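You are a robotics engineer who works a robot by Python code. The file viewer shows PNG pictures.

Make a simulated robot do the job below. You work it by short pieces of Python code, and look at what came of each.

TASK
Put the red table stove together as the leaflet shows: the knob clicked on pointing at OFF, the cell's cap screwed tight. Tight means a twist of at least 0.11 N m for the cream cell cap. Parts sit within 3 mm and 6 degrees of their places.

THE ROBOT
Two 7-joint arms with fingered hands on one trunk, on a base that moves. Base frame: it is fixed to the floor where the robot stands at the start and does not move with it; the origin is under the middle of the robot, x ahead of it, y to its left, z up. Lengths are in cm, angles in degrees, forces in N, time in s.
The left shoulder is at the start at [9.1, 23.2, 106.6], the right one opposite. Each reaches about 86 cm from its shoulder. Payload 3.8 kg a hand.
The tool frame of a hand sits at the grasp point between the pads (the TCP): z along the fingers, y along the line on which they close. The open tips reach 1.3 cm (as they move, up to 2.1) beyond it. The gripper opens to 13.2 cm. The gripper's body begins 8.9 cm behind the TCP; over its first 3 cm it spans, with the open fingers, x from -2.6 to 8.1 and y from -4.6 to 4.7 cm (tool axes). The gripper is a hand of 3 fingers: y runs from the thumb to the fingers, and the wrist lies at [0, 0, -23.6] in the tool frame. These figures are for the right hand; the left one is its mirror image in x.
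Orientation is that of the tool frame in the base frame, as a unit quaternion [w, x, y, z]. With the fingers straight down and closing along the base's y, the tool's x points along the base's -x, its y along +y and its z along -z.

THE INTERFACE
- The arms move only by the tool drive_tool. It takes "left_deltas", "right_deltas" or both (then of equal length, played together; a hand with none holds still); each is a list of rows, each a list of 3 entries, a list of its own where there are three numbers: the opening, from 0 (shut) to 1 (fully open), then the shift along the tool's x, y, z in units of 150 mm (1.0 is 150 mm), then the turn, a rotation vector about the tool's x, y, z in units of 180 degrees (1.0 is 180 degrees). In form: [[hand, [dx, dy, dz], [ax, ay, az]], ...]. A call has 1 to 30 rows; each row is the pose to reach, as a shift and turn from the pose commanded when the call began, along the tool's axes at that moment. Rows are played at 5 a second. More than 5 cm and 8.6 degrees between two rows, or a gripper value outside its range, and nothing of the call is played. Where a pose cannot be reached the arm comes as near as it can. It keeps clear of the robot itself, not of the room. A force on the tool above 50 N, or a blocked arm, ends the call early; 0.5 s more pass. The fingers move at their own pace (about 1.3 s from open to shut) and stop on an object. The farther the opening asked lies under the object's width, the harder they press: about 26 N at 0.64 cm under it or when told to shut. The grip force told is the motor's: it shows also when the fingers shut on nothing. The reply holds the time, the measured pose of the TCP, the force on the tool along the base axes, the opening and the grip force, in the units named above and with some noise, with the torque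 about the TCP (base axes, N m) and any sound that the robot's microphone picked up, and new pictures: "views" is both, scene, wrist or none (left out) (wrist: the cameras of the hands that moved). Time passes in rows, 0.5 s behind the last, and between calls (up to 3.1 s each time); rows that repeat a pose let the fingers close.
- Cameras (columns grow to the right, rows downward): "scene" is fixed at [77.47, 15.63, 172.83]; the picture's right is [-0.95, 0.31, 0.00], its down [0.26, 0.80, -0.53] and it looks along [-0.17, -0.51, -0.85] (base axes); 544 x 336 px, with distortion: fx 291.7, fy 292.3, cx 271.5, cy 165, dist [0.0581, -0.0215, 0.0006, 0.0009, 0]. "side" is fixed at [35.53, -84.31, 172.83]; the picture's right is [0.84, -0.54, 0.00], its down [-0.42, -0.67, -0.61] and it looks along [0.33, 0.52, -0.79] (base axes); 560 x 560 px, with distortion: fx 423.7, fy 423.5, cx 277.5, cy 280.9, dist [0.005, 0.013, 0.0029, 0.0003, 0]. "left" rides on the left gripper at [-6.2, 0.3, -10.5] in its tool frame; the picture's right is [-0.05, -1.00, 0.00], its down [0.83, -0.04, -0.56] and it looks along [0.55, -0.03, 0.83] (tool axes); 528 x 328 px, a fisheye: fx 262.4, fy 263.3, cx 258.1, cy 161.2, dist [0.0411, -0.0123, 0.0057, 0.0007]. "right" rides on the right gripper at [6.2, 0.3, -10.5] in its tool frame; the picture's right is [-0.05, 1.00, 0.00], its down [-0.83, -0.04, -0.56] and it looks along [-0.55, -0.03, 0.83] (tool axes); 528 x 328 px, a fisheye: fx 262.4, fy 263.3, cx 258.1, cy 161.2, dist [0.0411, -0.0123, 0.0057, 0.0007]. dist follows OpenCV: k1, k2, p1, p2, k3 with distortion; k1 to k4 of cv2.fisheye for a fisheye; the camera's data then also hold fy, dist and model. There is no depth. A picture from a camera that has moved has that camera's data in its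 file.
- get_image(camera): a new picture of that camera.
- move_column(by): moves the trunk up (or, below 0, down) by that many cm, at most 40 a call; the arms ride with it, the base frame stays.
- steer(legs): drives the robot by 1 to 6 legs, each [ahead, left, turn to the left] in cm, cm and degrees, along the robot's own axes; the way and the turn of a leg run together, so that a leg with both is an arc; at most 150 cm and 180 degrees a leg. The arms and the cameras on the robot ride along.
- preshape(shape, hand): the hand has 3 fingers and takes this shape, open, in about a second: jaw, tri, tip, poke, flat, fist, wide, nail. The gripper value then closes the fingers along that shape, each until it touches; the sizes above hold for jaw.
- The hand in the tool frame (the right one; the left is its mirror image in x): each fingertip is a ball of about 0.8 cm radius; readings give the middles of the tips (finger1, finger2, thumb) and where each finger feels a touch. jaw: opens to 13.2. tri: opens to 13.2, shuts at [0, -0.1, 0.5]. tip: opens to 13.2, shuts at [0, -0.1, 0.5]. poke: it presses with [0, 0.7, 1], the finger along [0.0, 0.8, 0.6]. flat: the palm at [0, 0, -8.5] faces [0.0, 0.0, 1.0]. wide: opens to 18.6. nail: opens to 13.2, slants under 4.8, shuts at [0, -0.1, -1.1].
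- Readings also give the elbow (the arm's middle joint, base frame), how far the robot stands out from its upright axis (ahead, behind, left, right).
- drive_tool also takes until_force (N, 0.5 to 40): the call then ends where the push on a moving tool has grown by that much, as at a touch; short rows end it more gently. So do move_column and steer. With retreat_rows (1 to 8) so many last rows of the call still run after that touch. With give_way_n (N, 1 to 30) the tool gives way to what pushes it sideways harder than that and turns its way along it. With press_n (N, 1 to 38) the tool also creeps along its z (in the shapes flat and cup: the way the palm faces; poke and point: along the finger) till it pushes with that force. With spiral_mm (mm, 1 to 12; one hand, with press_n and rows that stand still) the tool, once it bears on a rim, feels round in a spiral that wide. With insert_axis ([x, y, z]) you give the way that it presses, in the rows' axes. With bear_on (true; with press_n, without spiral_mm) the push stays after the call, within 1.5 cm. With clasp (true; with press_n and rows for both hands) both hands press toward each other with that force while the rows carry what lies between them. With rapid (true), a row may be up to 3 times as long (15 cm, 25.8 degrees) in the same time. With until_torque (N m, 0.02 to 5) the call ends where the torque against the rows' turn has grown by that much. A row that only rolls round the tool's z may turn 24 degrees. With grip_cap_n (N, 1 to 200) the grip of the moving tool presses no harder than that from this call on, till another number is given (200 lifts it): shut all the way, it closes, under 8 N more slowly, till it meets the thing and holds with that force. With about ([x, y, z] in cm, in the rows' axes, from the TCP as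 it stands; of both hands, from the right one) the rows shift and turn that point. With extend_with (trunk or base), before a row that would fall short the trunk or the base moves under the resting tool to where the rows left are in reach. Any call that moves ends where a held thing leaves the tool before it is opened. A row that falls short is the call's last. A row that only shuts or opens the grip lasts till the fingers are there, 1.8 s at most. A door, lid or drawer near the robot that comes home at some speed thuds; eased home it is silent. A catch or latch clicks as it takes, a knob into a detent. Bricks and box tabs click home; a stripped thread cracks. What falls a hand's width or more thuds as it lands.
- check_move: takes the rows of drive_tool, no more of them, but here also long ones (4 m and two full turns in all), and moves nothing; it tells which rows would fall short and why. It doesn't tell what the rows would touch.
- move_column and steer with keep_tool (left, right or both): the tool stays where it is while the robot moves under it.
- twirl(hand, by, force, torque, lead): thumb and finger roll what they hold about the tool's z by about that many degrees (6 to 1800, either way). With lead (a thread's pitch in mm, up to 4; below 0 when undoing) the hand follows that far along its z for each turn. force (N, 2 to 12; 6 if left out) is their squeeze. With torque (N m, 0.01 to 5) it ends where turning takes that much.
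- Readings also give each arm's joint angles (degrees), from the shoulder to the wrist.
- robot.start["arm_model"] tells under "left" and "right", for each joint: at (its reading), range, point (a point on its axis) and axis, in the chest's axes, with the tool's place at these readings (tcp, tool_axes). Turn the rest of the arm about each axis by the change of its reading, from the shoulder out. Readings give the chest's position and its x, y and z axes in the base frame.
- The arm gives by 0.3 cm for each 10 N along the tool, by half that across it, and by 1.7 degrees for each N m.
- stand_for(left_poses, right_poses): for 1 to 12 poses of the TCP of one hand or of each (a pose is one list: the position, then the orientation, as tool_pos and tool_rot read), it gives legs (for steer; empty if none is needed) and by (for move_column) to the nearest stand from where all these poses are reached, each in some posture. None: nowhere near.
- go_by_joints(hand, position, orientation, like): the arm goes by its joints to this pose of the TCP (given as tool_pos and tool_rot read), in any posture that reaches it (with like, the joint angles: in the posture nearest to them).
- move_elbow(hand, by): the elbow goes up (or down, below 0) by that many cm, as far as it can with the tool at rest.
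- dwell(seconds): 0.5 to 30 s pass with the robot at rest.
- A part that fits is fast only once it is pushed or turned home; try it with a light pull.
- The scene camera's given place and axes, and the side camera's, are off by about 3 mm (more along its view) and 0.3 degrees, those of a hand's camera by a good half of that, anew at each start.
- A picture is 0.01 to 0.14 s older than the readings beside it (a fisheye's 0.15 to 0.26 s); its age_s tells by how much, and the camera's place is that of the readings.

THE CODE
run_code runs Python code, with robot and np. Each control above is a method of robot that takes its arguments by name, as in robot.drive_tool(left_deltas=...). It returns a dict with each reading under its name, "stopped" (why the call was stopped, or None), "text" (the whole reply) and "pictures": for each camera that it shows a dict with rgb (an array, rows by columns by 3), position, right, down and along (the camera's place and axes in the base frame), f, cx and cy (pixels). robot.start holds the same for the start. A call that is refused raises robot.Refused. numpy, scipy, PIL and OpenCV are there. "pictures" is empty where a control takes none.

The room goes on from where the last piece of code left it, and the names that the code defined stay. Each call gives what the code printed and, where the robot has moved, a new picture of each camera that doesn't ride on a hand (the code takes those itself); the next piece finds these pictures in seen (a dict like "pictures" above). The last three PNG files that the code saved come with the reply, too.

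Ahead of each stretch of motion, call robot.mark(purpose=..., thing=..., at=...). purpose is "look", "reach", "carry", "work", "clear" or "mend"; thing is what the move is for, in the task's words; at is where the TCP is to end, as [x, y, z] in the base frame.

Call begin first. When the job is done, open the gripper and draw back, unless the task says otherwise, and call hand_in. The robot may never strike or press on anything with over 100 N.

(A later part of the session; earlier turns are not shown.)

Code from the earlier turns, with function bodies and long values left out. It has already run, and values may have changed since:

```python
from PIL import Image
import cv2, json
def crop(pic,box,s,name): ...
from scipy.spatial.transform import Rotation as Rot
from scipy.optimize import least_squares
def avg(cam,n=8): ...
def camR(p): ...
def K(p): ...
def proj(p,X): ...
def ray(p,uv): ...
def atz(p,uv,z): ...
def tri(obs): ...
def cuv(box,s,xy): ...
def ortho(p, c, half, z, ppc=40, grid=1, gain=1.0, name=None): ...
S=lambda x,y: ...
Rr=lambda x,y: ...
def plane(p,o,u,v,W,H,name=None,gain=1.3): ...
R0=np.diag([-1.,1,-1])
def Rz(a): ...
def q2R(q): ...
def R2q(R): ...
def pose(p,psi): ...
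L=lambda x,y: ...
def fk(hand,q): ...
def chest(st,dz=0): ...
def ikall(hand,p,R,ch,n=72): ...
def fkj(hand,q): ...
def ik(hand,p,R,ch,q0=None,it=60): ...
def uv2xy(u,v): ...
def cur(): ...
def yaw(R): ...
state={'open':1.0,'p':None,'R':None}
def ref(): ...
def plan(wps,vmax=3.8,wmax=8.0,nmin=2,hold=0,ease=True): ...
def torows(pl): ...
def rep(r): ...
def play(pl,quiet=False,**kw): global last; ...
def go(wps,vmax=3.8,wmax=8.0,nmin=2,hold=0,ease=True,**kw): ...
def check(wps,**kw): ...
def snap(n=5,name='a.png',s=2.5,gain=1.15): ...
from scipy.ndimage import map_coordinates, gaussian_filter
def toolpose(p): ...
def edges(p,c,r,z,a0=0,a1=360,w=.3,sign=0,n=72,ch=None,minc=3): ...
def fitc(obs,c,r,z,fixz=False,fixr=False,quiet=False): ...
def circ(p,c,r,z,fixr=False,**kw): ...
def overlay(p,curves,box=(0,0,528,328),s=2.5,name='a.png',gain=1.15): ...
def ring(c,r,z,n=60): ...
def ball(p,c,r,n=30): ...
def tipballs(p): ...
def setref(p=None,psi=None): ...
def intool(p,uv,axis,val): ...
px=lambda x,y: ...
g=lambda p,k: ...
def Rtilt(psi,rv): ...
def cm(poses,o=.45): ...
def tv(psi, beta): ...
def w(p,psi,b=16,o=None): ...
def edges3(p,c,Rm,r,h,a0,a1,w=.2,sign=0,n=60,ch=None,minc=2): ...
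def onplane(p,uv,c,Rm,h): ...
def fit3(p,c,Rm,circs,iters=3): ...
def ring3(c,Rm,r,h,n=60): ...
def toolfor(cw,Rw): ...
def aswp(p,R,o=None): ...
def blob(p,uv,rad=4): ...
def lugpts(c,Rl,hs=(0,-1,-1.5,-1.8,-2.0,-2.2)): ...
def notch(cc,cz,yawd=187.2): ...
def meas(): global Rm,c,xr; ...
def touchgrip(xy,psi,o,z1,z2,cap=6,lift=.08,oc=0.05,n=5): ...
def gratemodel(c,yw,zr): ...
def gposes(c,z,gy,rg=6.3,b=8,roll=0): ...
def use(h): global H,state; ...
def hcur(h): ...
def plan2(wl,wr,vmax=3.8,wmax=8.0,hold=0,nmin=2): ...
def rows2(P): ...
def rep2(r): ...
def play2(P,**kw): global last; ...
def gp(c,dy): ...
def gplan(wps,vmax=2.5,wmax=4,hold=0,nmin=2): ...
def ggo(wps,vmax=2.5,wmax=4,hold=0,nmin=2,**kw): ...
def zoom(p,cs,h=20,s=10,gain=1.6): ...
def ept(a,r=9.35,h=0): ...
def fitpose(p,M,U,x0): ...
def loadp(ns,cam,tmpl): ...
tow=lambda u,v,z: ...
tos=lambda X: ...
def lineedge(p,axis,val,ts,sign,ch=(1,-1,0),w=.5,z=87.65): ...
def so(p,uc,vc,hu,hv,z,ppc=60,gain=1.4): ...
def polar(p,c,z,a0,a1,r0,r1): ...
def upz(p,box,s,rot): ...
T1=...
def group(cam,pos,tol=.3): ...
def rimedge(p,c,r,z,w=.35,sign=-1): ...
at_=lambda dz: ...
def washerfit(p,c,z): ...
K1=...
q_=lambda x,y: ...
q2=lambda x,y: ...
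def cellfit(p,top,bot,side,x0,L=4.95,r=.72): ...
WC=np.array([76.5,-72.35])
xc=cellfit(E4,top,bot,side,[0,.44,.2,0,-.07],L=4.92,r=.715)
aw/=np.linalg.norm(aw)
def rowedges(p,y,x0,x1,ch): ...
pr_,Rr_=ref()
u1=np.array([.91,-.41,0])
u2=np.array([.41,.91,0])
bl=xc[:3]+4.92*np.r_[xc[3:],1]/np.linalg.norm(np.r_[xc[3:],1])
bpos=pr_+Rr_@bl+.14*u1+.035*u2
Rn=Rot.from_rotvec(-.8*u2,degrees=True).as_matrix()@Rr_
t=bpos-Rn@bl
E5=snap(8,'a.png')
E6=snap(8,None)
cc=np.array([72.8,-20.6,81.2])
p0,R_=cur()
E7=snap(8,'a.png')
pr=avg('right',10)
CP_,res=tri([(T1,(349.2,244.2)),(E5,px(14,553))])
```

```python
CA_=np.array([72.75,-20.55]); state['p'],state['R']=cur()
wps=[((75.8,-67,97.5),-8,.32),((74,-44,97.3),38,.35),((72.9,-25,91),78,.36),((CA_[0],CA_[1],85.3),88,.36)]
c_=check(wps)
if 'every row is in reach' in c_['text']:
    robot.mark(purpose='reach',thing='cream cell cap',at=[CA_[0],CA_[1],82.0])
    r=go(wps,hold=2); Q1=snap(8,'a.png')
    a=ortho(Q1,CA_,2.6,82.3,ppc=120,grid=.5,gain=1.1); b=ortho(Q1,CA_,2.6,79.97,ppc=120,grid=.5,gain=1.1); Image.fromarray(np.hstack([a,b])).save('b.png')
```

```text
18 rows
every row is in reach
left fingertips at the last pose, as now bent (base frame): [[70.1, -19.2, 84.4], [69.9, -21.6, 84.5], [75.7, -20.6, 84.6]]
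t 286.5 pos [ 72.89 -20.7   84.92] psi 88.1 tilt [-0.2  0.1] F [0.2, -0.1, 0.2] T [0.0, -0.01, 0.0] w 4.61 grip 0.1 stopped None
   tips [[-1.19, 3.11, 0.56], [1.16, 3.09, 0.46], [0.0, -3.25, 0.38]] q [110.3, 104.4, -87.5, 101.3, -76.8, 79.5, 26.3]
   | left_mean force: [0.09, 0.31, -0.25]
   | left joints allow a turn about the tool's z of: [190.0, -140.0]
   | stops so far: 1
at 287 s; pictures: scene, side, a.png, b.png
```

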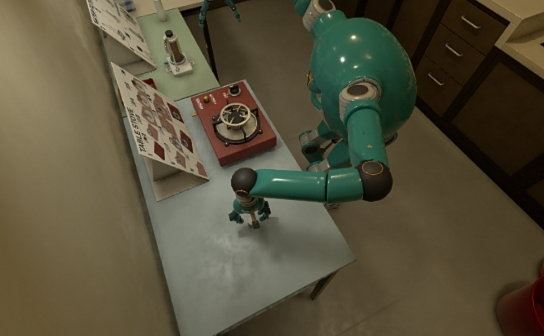

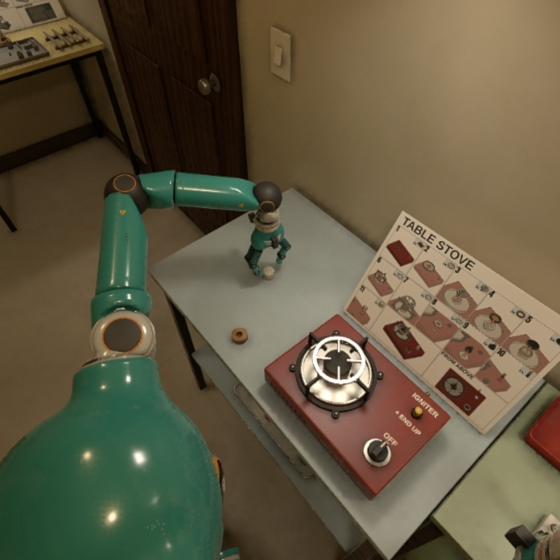

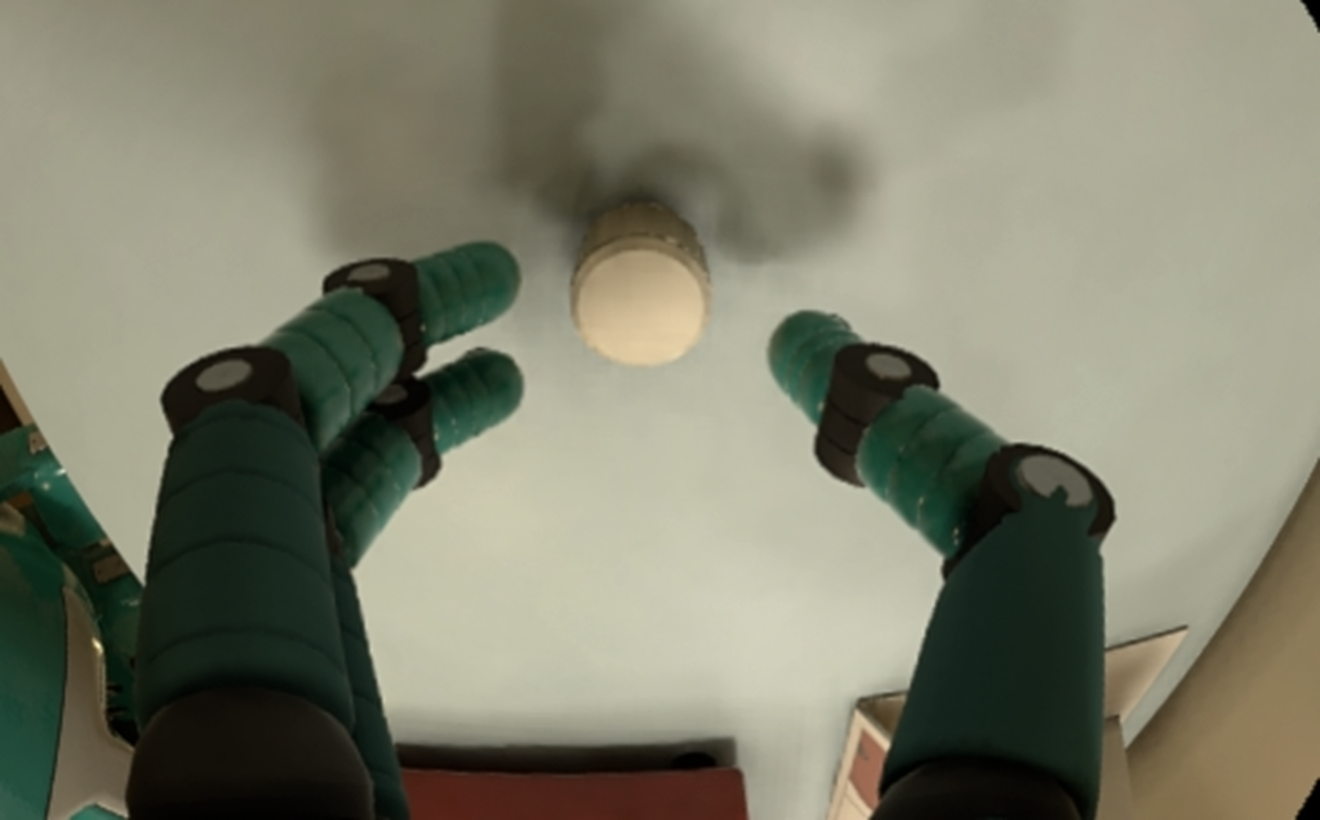

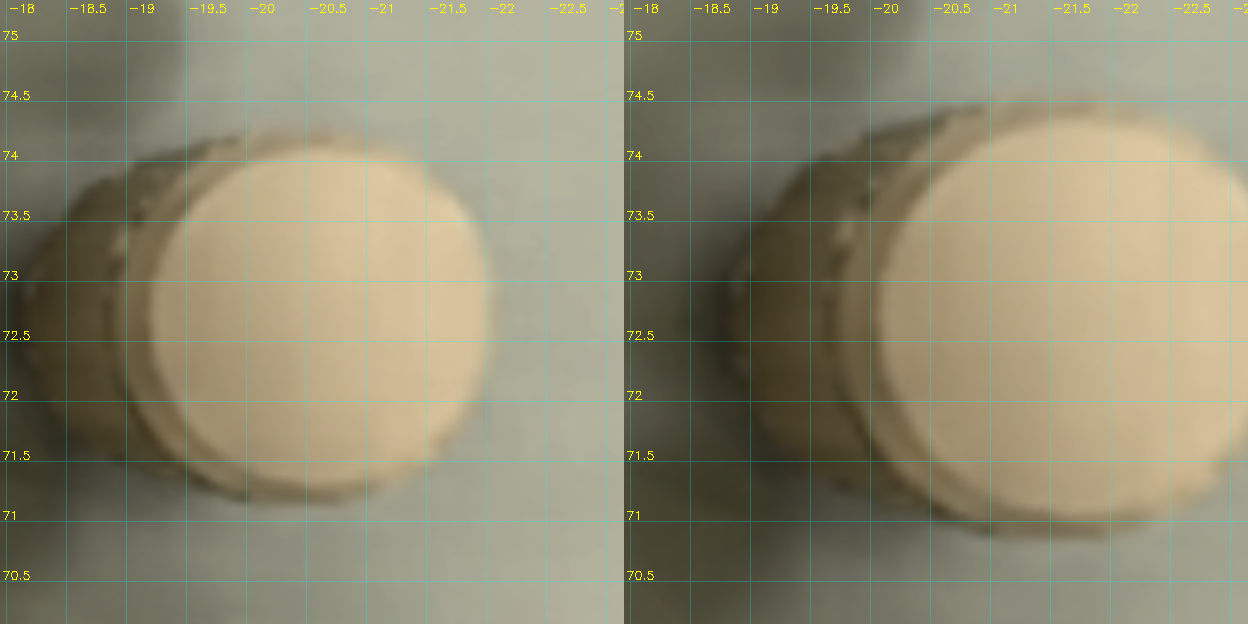

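```python
state['p'],state['R']=cur()
c=np.array([72.82,-20.38])
r=go([((c[0],c[1],82.1),88,.30)],vmax=.9,until_force=2.5)
if not r['stopped']:
    p0,R_=ref()
    r=play([(p0,R_,0.0)]*3,grip_cap_n=8)
    Q2=snap(8,None)
    robot.mark(purpose='carry',thing='cream cell cap',at=[76.6,-72.4,90.3])
    r=play([(p0+[0,0,dz],R_,0.0) for dz in(.3,.9,1.6,1.6,1.6)])
    Q3=snap(8,'a.png')
    Image.fromarray(np.hstack([zoom(p,[(256,135)],h=53,s=6,gain=1.5) for p in(Q2,Q3)])).save('b.png')
```

```text
t 288.3 pos [ 72.85 -20.3   82.17] psi 87.9 tilt [-0.2  0.1] F [-0.2, 0.2, -0.5] T [0.01, -0.02, -0.02] w 3.91 grip 0.0 stopped None
   tips [[-1.17, 2.8, 0.45], [1.19, 2.75, 0.43], [-0.02, -2.82, 0.53]] q [107.2, 103.8, -88.7, 101.6, -77.9, 75.2, 26.2]
   | left joints allow a turn about the tool's z of: [190.0, -140.0]
   | stops so far: 1
t 289.8 pos [ 72.85 -20.3   82.19] psi 87.9 tilt [-0.2  0.1] F [0.4, -0.2, 0.1] T [0.02, 0.02, 0.01] w 2.4 grip 5.8 stopped None
   tips [[-1.21, 1.68, 0.56], [1.26, 2.23, 0.56], [0.03, -2.16, 0.44]] q [107.2, 103.9, -88.7, 101.6, -77.9, 75.2, 26.2]
   | left_mean force: [0.2, 0.05, 0.26]
   | left_touch: [[-0.59, 1.27, 0.56], [1.06, 1.46, 0.5], [0.02, -1.34, 0.4]]
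   | left joints allow a turn about the tool's z of: [190.0, -140.0]
   | stops so far: 1
t 291.0 pos [ 72.73 -20.08  83.88] psi 87.9 tilt [-0.2  0.1] F [0.2, 0.0, -0.3] T [-0.01, 0.03, -0.01] w 2.45 grip 5.5 stopped None
   tips [[-1.17, 1.59, 0.44], [1.21, 2.08, 0.51], [0.03, -2.16, 0.44]] q [108.4, 104.7, -87.2, 101.5, -77.2, 77.9, 25.9]
   | left_mean force: [0.31, 0.03, -0.06]
   | left_touch: [[-0.7, 1.22, 0.51], [0.92, 1.5, 0.44], [0.17, -1.4, 0.39]]
   | left joints allow a turn about the tool's z of: [190.0, -140.0]
   | stops so far: 1
at 291 s; pictures: scene, side, a.png, b.png
```

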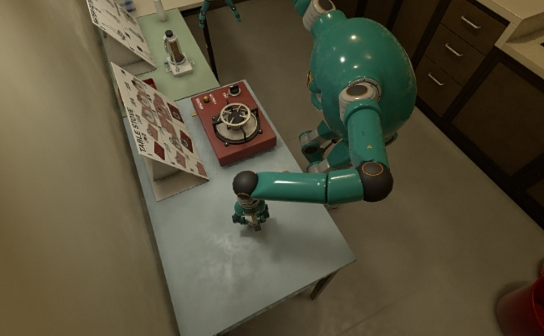

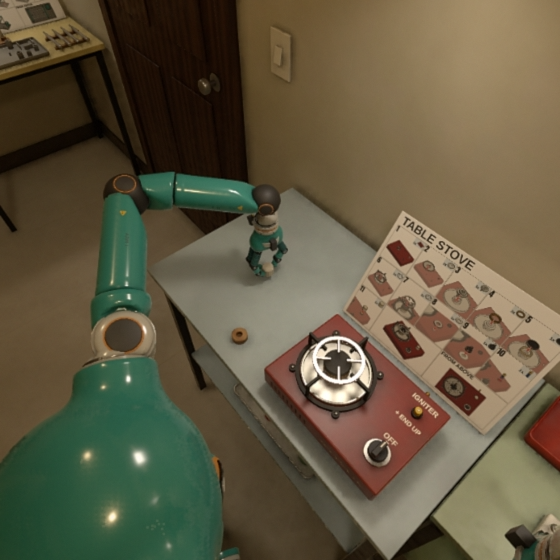

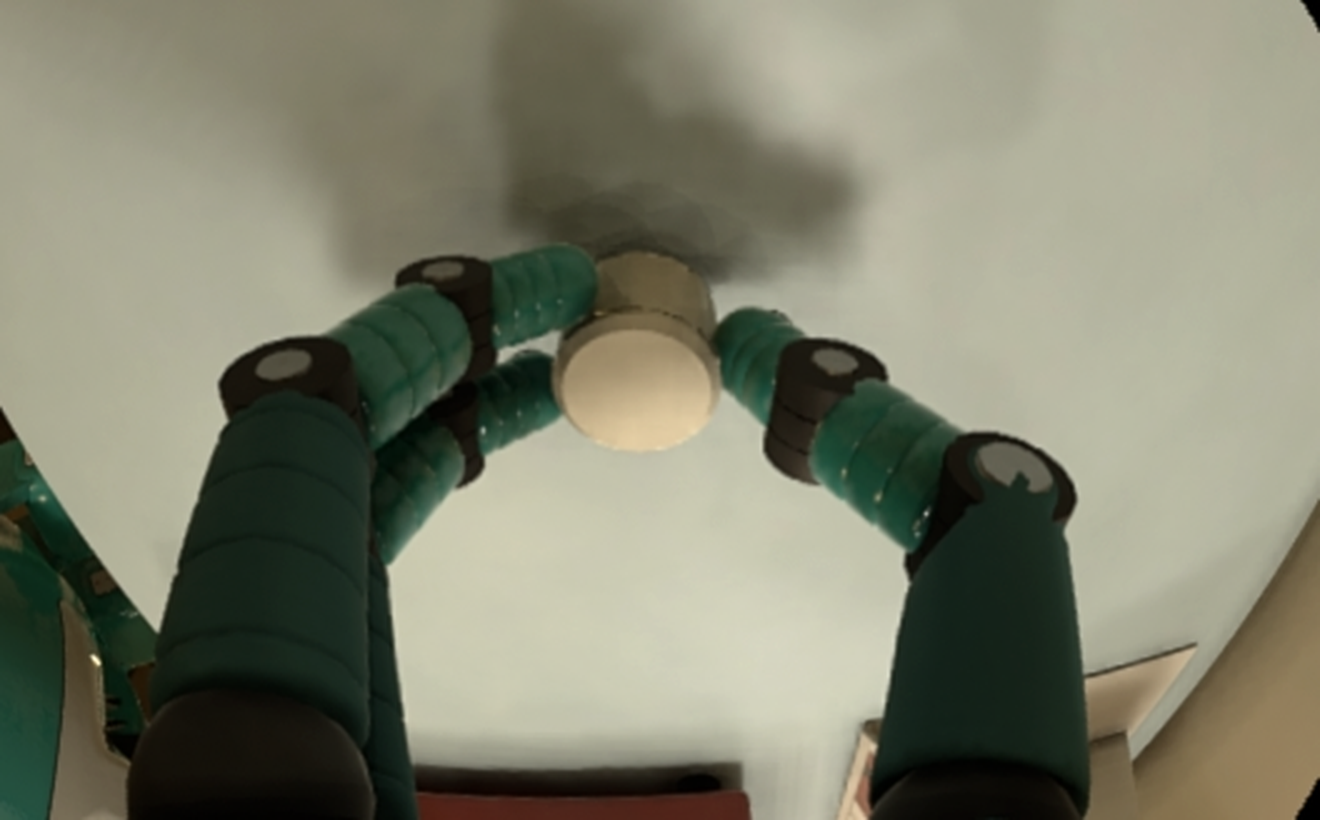

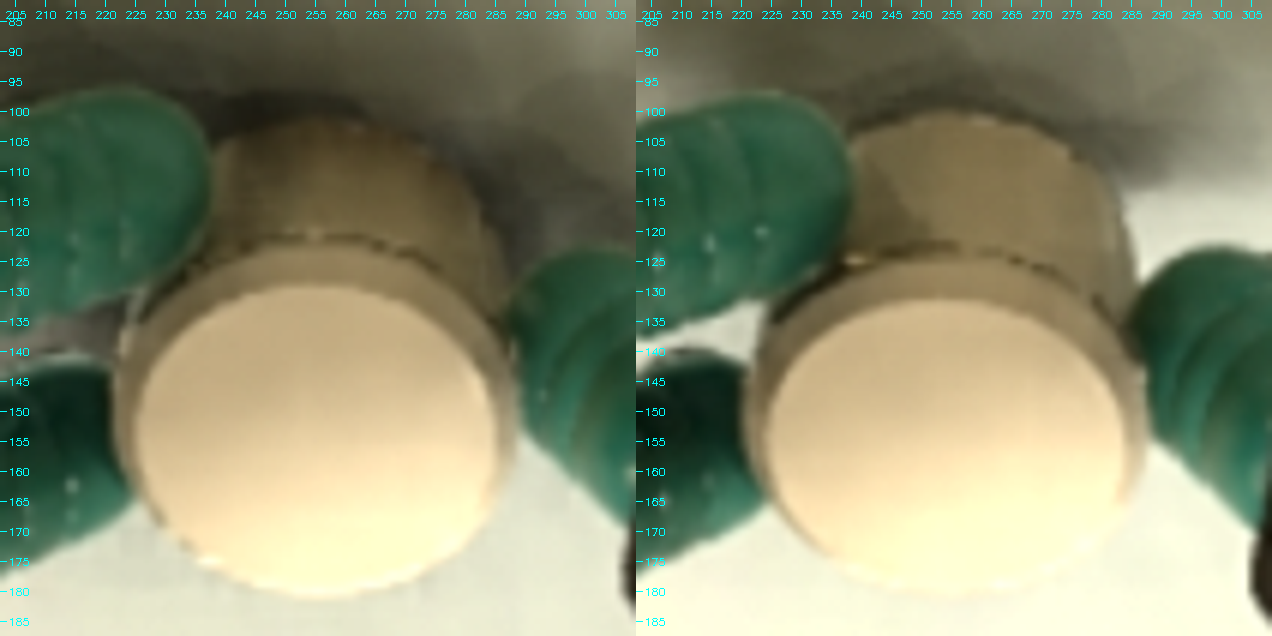

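```python
for z in(82.2,82.4,82.6,82.8):
    o=[]
    for p in(Q1,Q2):
        c0=atz(p,(256,155) if p is Q2 else px(641,306),z); k=(p['position'][2]-z)/(p['position'][2]-82.3)
        e=edges(p,c0,1.41*k,z,-10,190,w=.2,sign=-1,ch=(1,0,0),n=60); o.append(fitc([(p,e)],c0,1.41,z,fixz=True,quiet=True)[:3].round(3))
    print(z,o)
def capfit(p,top,bot,x0,L,rt,rb):
    tp,tR=toolpose(p)
    def f(x):
        a=np.array([x[3],x[4],1.]); a=tR@(a/np.linalg.norm(a)); c=tp+tR@x[:3]; o=p['position']; out=[]
        for U,cc,r in((top,c,rt),(bot,c+L*a,rb)):
            d=ray(p,U); X=o+d*(((cc-o)@a)/(d@a))[:,None]; out+=list(np.linalg.norm(X-cc,axis=1)-r)
        return np.array(out)
    s=least_squares(f,x0,loss='soft_l1',f_scale=.02); print(s.x.round(3),np.median(np.abs(s.fun)).round(3),'tilt deg',np.degrees(s.x[3:]).round(2)); return s.x
def capedges(p,x,L,rt,rb):
    tp,tR=toolpose(p); a=np.r_[x[3:],1]; a/=np.linalg.norm(a); Rm=tR@Rot.from_rotvec(np.cross([0,0,1],a)).as_matrix(); c=tp+tR@x[:3]
    t=np.r_[edges3(p,c,Rm,rt,0,75,285,w=.15,sign=-1,n=60,ch=(1,0,0),minc=1),edges3(p,c,Rm,rt,0,-40,40,w=.15,sign=-1,n=24,ch=(1,0,-1),minc=1)]
    b=edges3(p,c,Rm,rb,L,150,235,w=.25,sign=-1,n=30,ch=(1,0,-1),minc=.5); return t,b,c,Rm
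L_,rt_,rb_=2.4,1.40,1.52
res={}
for nm,p in(('Q2',Q2),('Q3',Q3)):
    x=np.array([.3,.1,-.15,0,0.])
    for i in range(3): t,b,c,Rm=capedges(p,x,L_,rt_,rb_); x=capfit(p,t,b,x,L_,rt_,rb_)
    res[nm]=x; t,b,c,Rm=capedges(p,x,L_,rt_,rb_)
    overlay(p,[ring3(c,Rm,rt_,0),ring3(c,Rm,rb_,L_)],box=(205,85,305,190),s=7,name='a.png' if nm=='Q2' else 'b.png',gain=1.5)
```

```text
82.2 [array([ 72.7  , -20.654,   1.413]), array([ 72.541, -20.842,   1.441])]
82.4 [array([ 72.699, -20.559,   1.393]), array([ 72.542, -20.71 ,   1.412])]
82.6 [array([ 72.699, -20.462,   1.372]), array([ 72.544, -20.58 ,   1.384])]
82.8 [array([ 72.697, -20.365,   1.352]), array([ 72.545, -20.449,   1.355])]
[ 0.289  0.102 -0.286 -0.101 -0.008] 0.012 tilt deg [-5.77 -0.47]
[ 0.295  0.102 -0.275 -0.103 -0.007] 0.012 tilt deg [-5.88 -0.43]
[ 0.321  0.097 -0.218 -0.104 -0.01 ] 0.012 tilt deg [-5.95 -0.58]
[ 0.023  0.074 -0.507 -0.029  0.011] 0.019 tilt deg [-1.66  0.65]
[ 0.014  0.068 -0.511 -0.024  0.005] 0.017 tilt deg [-1.4   0.27]
[-0.078  0.078 -0.719 -0.015  0.004] 0.019 tilt deg [-0.85  0.21]
at 291 s; pictures: a.png, b.png
```

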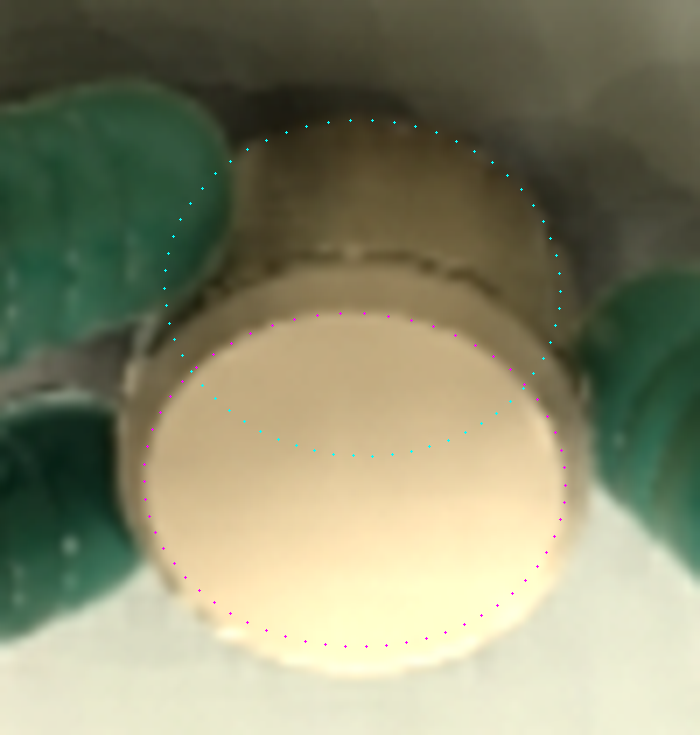

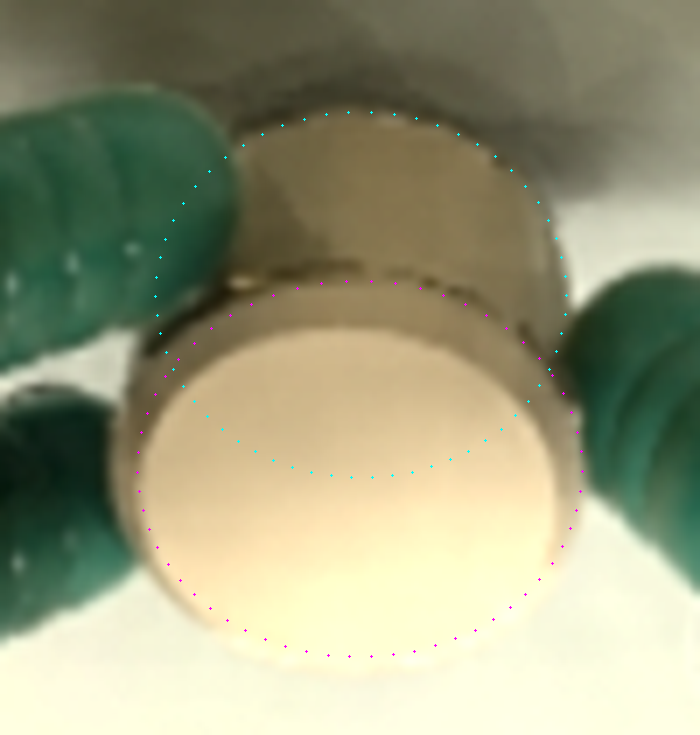

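```python
def capauto(p,seed):
    # radial edges of the flat top face round a pixel seed, near half and sides only
    g_=gaussian_filter(p['rgb'].astype(float)[...,0],.6); out=[]
    for a in np.radians(np.linspace(165,375,50)):
        rr=np.linspace(.88,1.09,60); xs=seed[0]+seed[2]*rr*np.cos(a); ys=seed[1]+seed[3]*rr*np.sin(a)
        d=np.gradient(map_coordinates(g_,[ys,xs],order=3,prefilter=False)); i=np.argmin(d)
        if 0<i<59: out.append((xs[i],ys[i]))
    return np.array(out)
t2=np.r_[capauto(Q2,(255.2,154.5,29.8,25.5)),[(256,180.7),(245,179),(268,178.3)]]; b2=np.array([(256,101),(246,102.3),(266,102.6),(275,107)])
t3=np.r_[capauto(Q3,(254,155.5,29.7,24.4)),[(254,180.2),(243,178.6),(266,177.6)]]; b3=np.array([(255.5,99.8),(245,101),(266,101.3),(275,106)])
for L_ in(2.6,2.85):
    x2=capfit(Q2,t2,b2,[.1,.1,-.6,0,0],L_,1.35,1.5); x3=capfit(Q3,t3,b3,[.1,.1,-.6,0,0],L_,1.35,1.5)
t,b,c,Rm=capedges(Q3,x3,L_,1.35,1.5); overlay(Q3,[ring3(c,Rm,1.35,0),ring3(c,Rm,1.5,L_),ring3(c,Rm,1.5,.3)],box=(205,85,305,190),s=7,name='a.png',gain=1.2);
```

```text
[ 0.084  0.105 -0.682 -0.04  -0.016] 0.009 tilt deg [-2.3 -0.9]
[ 0.149  0.155 -0.678 -0.109 -0.02 ] 0.009 tilt deg [-6.24 -1.17]
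[ 0.106  0.105 -0.675 -0.008 -0.014] 0.006 tilt deg [-0.44 -0.82]
[ 0.204  0.153 -0.61  -0.076 -0.017] 0.003 tilt deg [-4.36 -1.  ]
at 291 s; pictures: a.png
```

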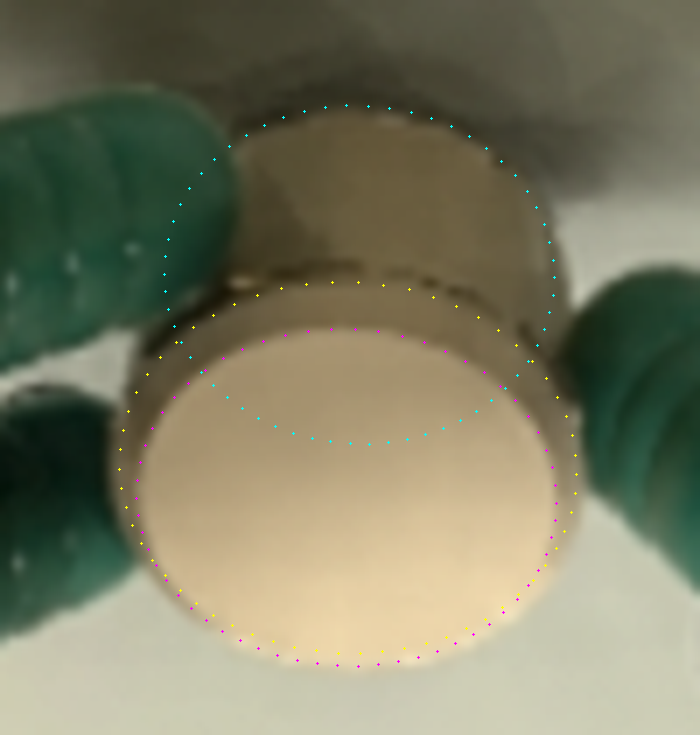

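```python
def capR(ps,ax): 
    a=np.array([ax[0],ax[1],1.]); a/=np.linalg.norm(a); return Rz(ps)@R0@Rot.from_rotvec(np.cross(a,[0,0,1])).as_matrix(),a
RC,a_=capR(182,(-.07,-.01)); botT=np.array([.2,.15,-.61])+2.85*a_
WC=np.array([76.58,-72.38]); pH=np.r_[WC,90.5]-RC@botT
wps=[((73,-24,91),98,None),((74,-42,98.3),128,None),aswp(np.array([76,-65,98.3]),capR(170,(-.06,-.01))[0]),aswp(pH+[0,.7,2.6],capR(180,(-.07,-.01))[0]),aswp(pH,RC)]
c_=check(wps,vmax=3.6)
if 'every row is in reach' in c_['text']:
    r=go(wps,vmax=3.6,hold=2)
    Q4=snap(10,'a.png'); pr=avg('right',10)
    Image.fromarray(np.hstack([zoom(Q4,[(255,130)],h=60,s=6,gain=1.3),cv2.resize(zoom(pr,[proj(pr,np.r_[WC,90.5])],h=24,s=15,gain=1.3),(720,720))])).save('b.png')
```

```text
20 rows
every row is in reach
left fingertips at the last pose, as now bent (base frame): [[75.2, -73.7, 92.3], [77.6, -74.1, 92.5], [76.2, -70.0, 92.4]]
t 295.5 pos [ 76.24 -72.18  92.97] psi -178.2 tilt [-0.8 -4.4] F [0.4, 0.5, 0.3] T [0.01, 0.02, -0.01] w 2.17 grip 5.8 stopped None
   tips [[-1.17, 1.59, 0.44], [1.21, 2.08, 0.51], [0.03, -2.16, 0.44]] q [137.1, 30.8, -89.7, 66.7, -71.6, 86.0, 163.5]
   | left_mean force: [-0.02, -0.13, 0.02]
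   | left_touch: [[-0.71, 1.2, 0.52], [0.96, 1.56, 0.41], [0.08, -1.43, 0.49]]
   | left joints allow a turn about the tool's z of: [330.0, -10.0]
   | stops so far: 1
at 296 s; pictures: scene, side, a.png, b.png
```

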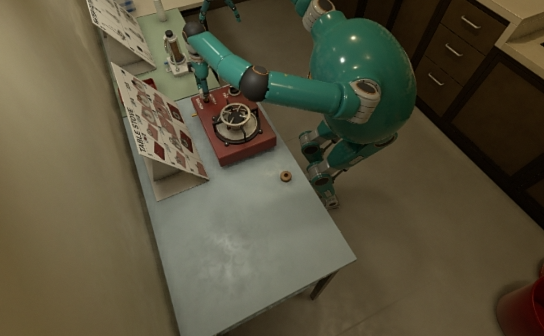

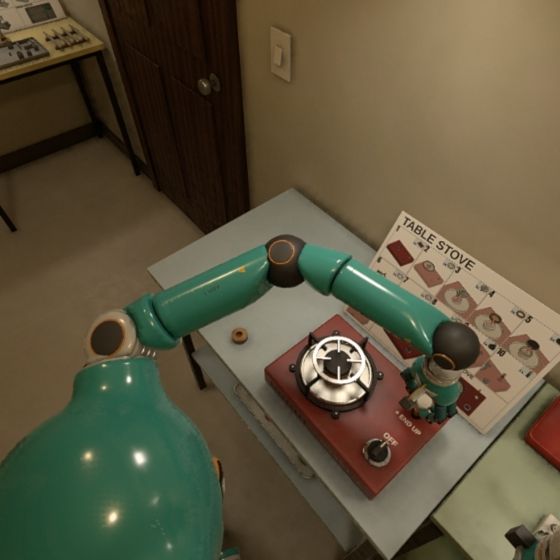

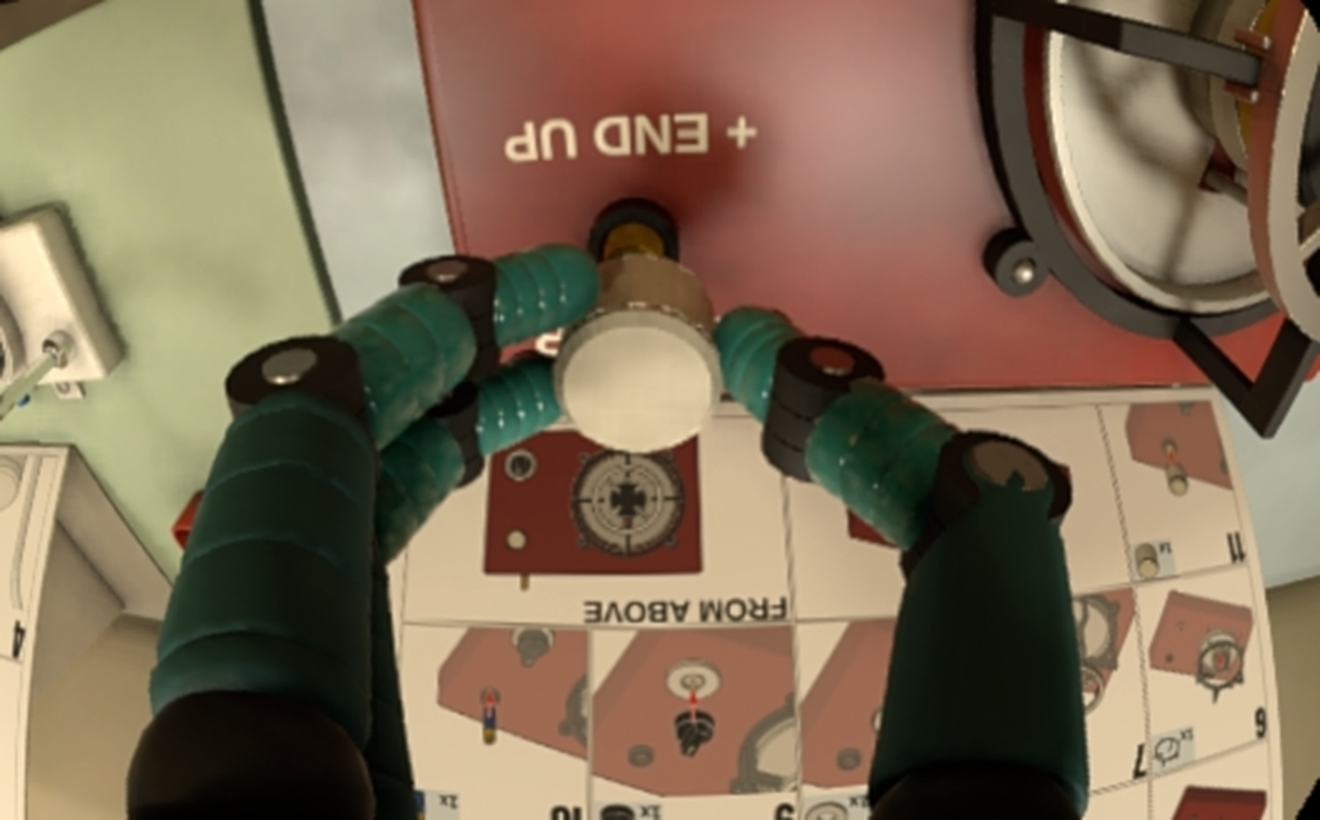

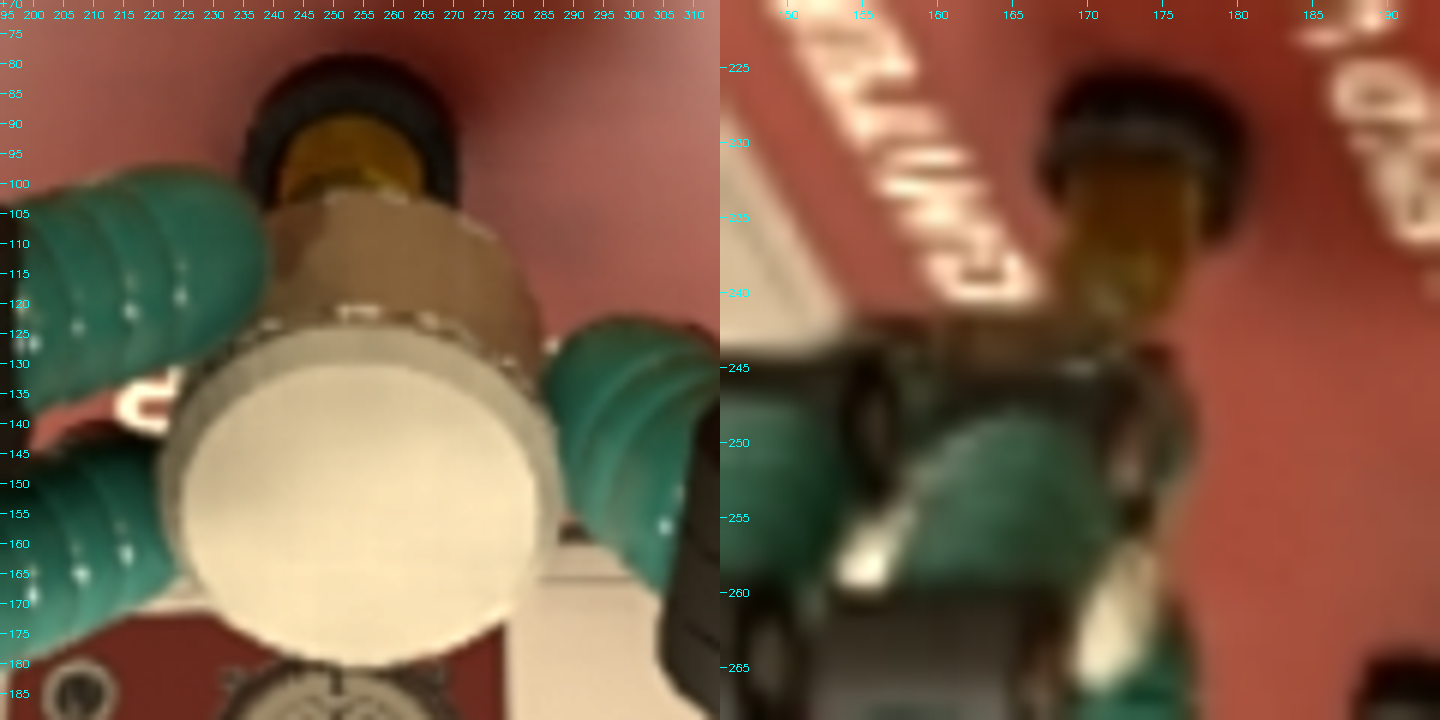

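```python
t4=np.r_[capauto(Q4,(254.4,155,29.7,25)),[(254.5,180.6),(243,178.9),(266,178.4)]]; b4=np.array([(255.5,100.9),(245,102.2),(266,102.6),(275,107.2)])
x4=capfit(Q4,t4,b4,[.1,.1,-.6,0,0],2.85,1.35,1.5)
tp,tR=toolpose(Q4); a_=np.r_[x4[3:],1]; a_/=np.linalg.norm(a_); aw=tR@a_; cb=tp+tR@(x4[:3]+2.85*a_); print('axis',aw.round(3),'bottom',cb.round(2),'tp',tp)
for z in(87.6,88.0,88.3):
    e=edges(Q4,WC,1.12,z,115,255,w=.45,sign=1,ch=(1,0,0),n=50); x1=fitc([(Q4,e)],WC,1.12,z,fixz=True)
e=edges(Q4,x1[:2],.8,88.3,110,250,w=.3,sign=-1,ch=(1,0,-1),n=50); x2=fitc([(Q4,e)],WC,.8,88.3,fixz=True)
print('E7 for comparison')
for z in(87.6,88.3):
    e=edges(E7,WC,1.12,z,-88,52,w=.45,sign=1,ch=(1,0,0),n=50); x1=fitc([(E7,e)],WC,1.12,z,fixz=True)
# text "+ END UP" as a tie between the two views
a=ortho(Q4,(75,-72.4),(3.5,4.5),87.62,ppc=70,grid=1,gain=1.3); b=ortho(E7,(75,-72.4),(3.5,4.5),87.62,ppc=70,grid=1,gain=1.3); Image.fromarray(np.hstack([a,b])).save('a.png')
```

```text
[ 0.167  0.136 -0.622 -0.029 -0.011] 0.007 tilt deg [-1.67 -0.61]
axis [ 0.046 -0.005 -0.999] bottom [ 76.54 -72.18  90.79] tp [ 76.28525315 -72.04840203  93.00257479]
circle [ 76.115 -72.459   1.124  87.6  ] n 33 mad 0.011
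circle [ 76.    -72.463   1.115  88.   ] n 24 mad 0.015
circle [ 76.008 -72.464   1.121  88.3  ] n 22 mad 0.008
circle [ 76.139 -72.449   0.742  88.3  ] n 50 mad 0.004
E7 for comparison
circle [ 76.669 -72.521   1.121  87.6  ] n 50 mad 0.009
circle [ 76.93  -72.608   1.067  88.3  ] n 50 mad 0.006
at 296 s; pictures: a.png
```

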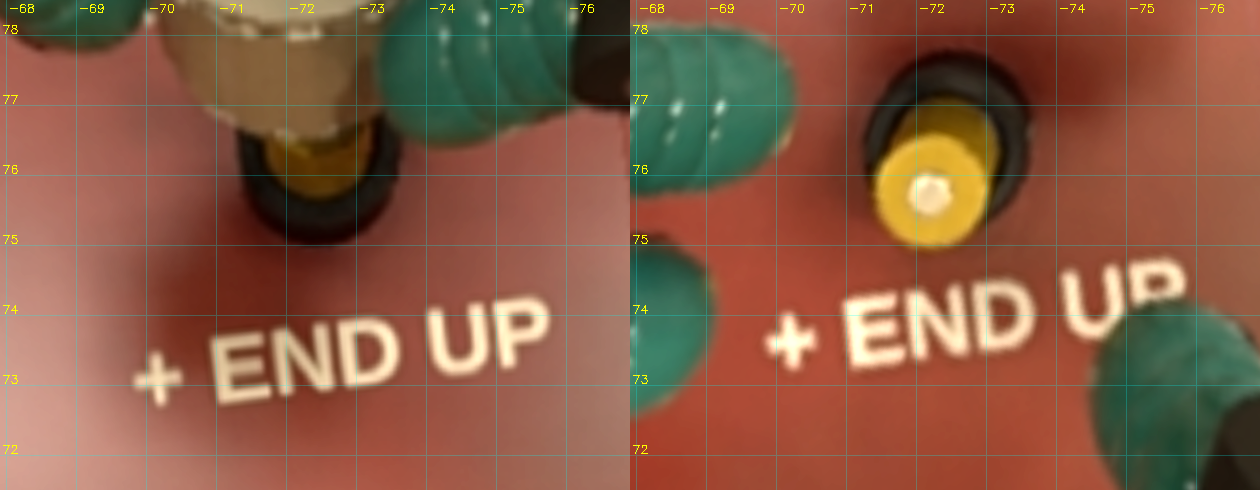

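```python
p0,R_=cur(); state['p'],state['R']=p0,R_
RC,a_=capR(181.8,(-.022,-.005)); botT=np.array([.37,.136,-.62])+2.85*a_
b0=p0+R_@botT+[-.37,-.28,0]; t=b0-RC@botT
r=go([aswp(t-[0,0,.5],RC),aswp(t-[0,0,2.15],RC)],vmax=.55,hold=2,until_force=2)
Q5=snap(10,'a.png'); pr=avg('right',10)
Image.fromarray(np.hstack([zoom(Q5,[(255,130)],h=60,s=6,gain=1.6),cv2.resize(zoom(pr,[proj(pr,np.r_[WC,89.5])],h=24,s=15,gain=1.6),(720,720))])).save('b.png')
```

```text
t 297.5 pos [ 76.01 -72.37  90.78] psi -178.2 tilt [ 0.1 -1.5] F [-0.2, 0.1, -1.0] T [-0.02, 0.0, 0.02] w 2.17 grip 6.0 stopped None
   tips [[-1.17, 1.59, 0.44], [1.21, 2.08, 0.51], [0.03, -2.16, 0.44]] q [134.9, 28.8, -90.0, 64.0, -70.7, 86.5, 162.2]
   | left_mean force: [-0.15, 0.16, -0.35]
   | left_touch: [[-0.75, 1.2, 0.57], [0.97, 1.49, 0.54], [0.11, -1.44, 0.49]]
   | left joints allow a turn about the tool's z of: [330.0, -10.0]
   | stops so far: 1
at 298 s; pictures: scene, side, a.png, b.png
```

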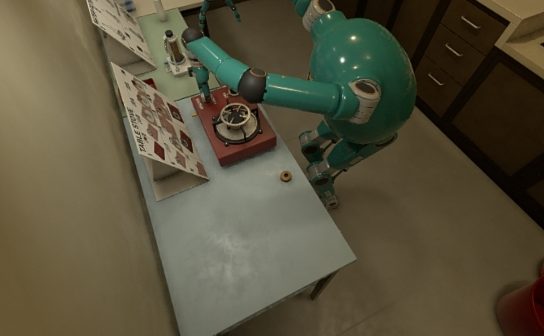

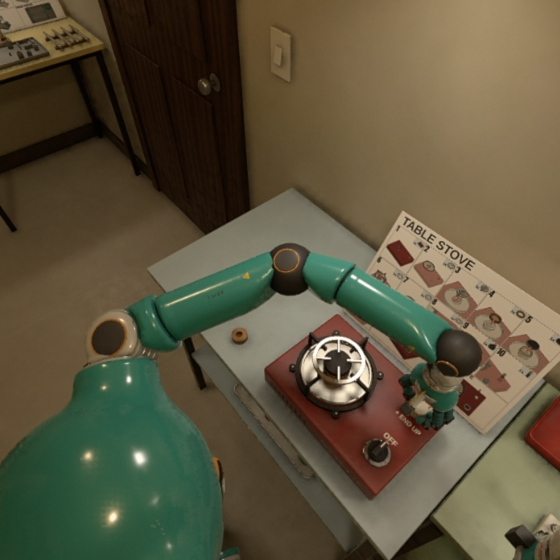

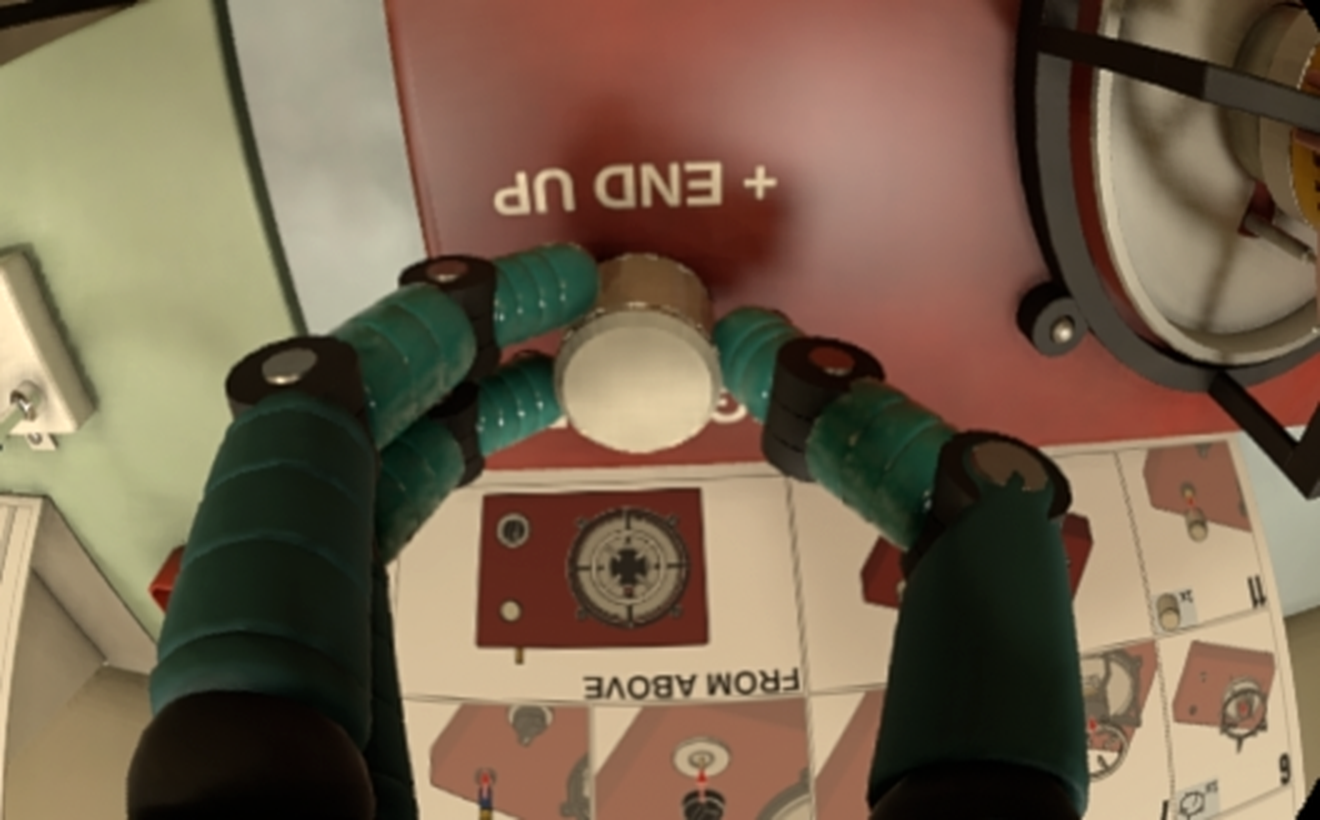

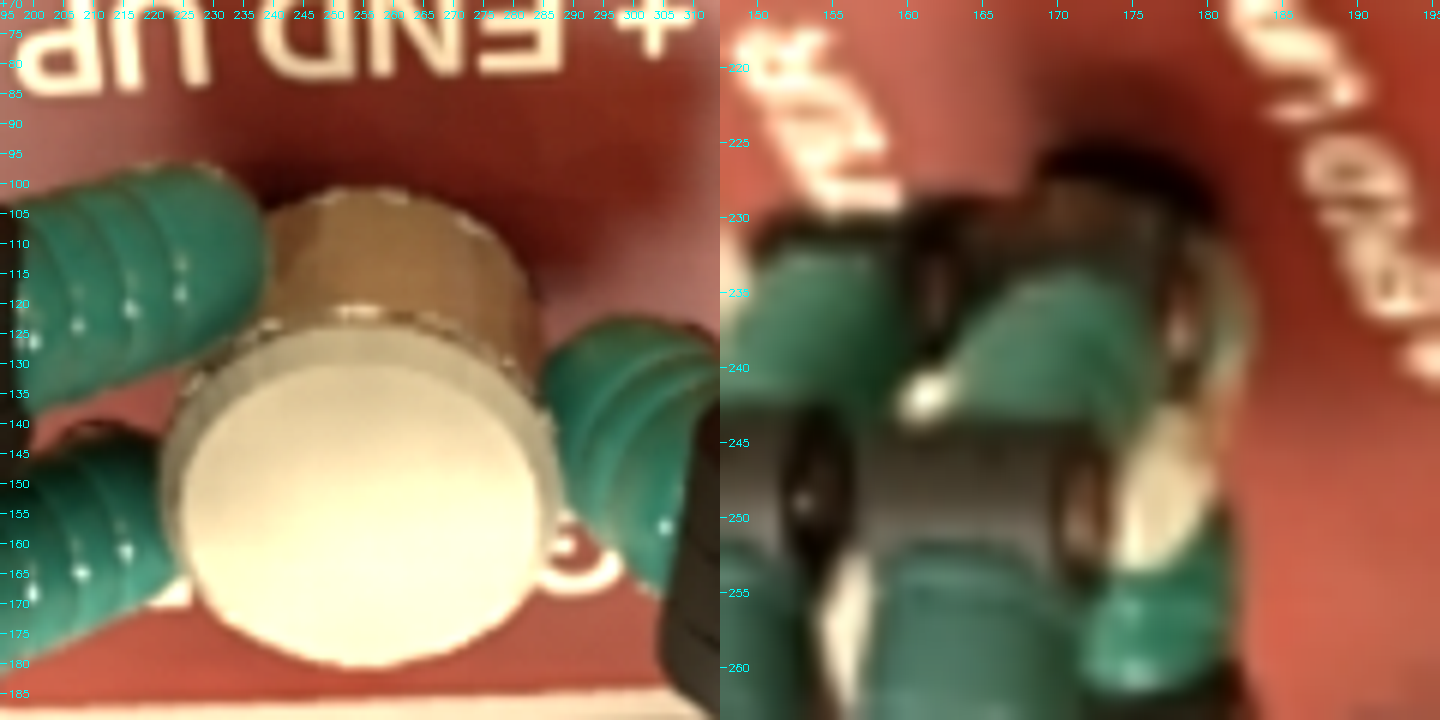

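```python
def tie(pa,pb,c=(73.5,-72.7),half=(1.1,3.4),z=87.6,ppc=60):
    A_=ortho(pa,c,half,z,ppc=ppc,grid=0)[...,1].astype(np.float32); B_=ortho(pb,c,half,z,ppc=ppc,grid=0)[...,1].astype(np.float32)
    hp=lambda im:im-cv2.GaussianBlur(im,(0,0),12)
    W_=np.eye(2,3,dtype=np.float32); (dx,dy),_=cv2.phaseCorrelate(hp(A_),hp(B_)); W_[:,2]=dx,dy
    cc,W_=cv2.findTransformECC(hp(A_),hp(B_),W_,cv2.MOTION_TRANSLATION,(3,200,1e-6),None,5)
    return -np.array([W_[1,2],W_[0,2]])/ppc,cc
d,cc=tie(Q4,Q5); print('shift',d,cc)
w5=np.array([76.12,-72.46])+d
t5=np.r_[capauto(Q5,(254.4,155,29.7,25)),[(254.5,180.6),(243,178.9),(266,178.4)]]
x5=capfit(Q5,t5,b4,[.1,.1,-.6,0,0],2.85,1.35,1.5)
tp,tR=toolpose(Q5); a5=np.r_[x5[3:],1]; a5/=np.linalg.norm(a5); cb=tp+tR@(x5[:3]+2.85*a5); print('axis',(tR@a5).round(3),'bottom',cb.round(2),'well',w5.round(2),'tp',tp)
```

```text
shift [ 0.12689213 -0.01588745] 0.9809864533264239
[ 0.165  0.136 -0.628 -0.03  -0.009] 0.006 tilt deg [-1.71 -0.51]
axis [-0.008  0.012 -1.   ] bottom [ 76.23 -72.46  88.4 ] well [ 76.25 -72.48] tp [ 76.09482881 -72.35773706  90.61917631]
at 298 s; pictures: none, as the robot has not moved
```

```python
p0,R_=ref(); t=p0+[.02,-.02,0]
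robot.mark(purpose='work',thing='cream cell cap',at=[76.0,-72.4,89.9])
r=play([(t-[0,0,dz],R_,0.0) for dz in(.1,.2,.3,.4,.5,.6,.7,.8,.9,1.0)],until_force=2.5)
Q6=snap(10,None); pr=avg('right',10)
Image.fromarray(np.hstack([zoom(Q6,[(255,130)],h=60,s=6,gain=1.6),cv2.resize(zoom(pr,[proj(pr,np.r_[WC,89.5])],h=24,s=15,gain=1.6),(720,720))])).save('b.png')
print(Q6['position']-Q5['position'])
```

```text
t 300.1 pos [ 75.96 -72.49  89.98] psi -178.2 tilt [ 0.  -1.5] F [-0.4, -0.6, 0.6] T [-0.03, 0.0, -0.01] w 2.36 grip 6.6 stopped stopped in row 10 (left hand): the force on the tool changed by as much as was asked; the commanded pose now lies on the row's line, as far along as the tool got
   tips [[-1.17, 1.59, 0.44], [1.21, 2.08, 0.51], [0.03, -2.16, 0.44]] q [134.3, 28.8, -90.3, 64.5, -71.1, 85.7, 162.5]
   | left_touch: [[-0.7, 1.18, 0.54], [1.0, 1.52, 0.49], [0.08, -1.34, 0.37]]
   | left joints allow a turn about the tool's z of: [330.0, -10.0]
   | stops so far: 1
   | stopped in row 10 (left hand): the force on the tool changed by as much as was asked; the commanded pose now lies on the row's line, as far along as the tool got
[-0.15  0.11 -0.63]
at 300 s; pictures: scene, side, b.png
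```

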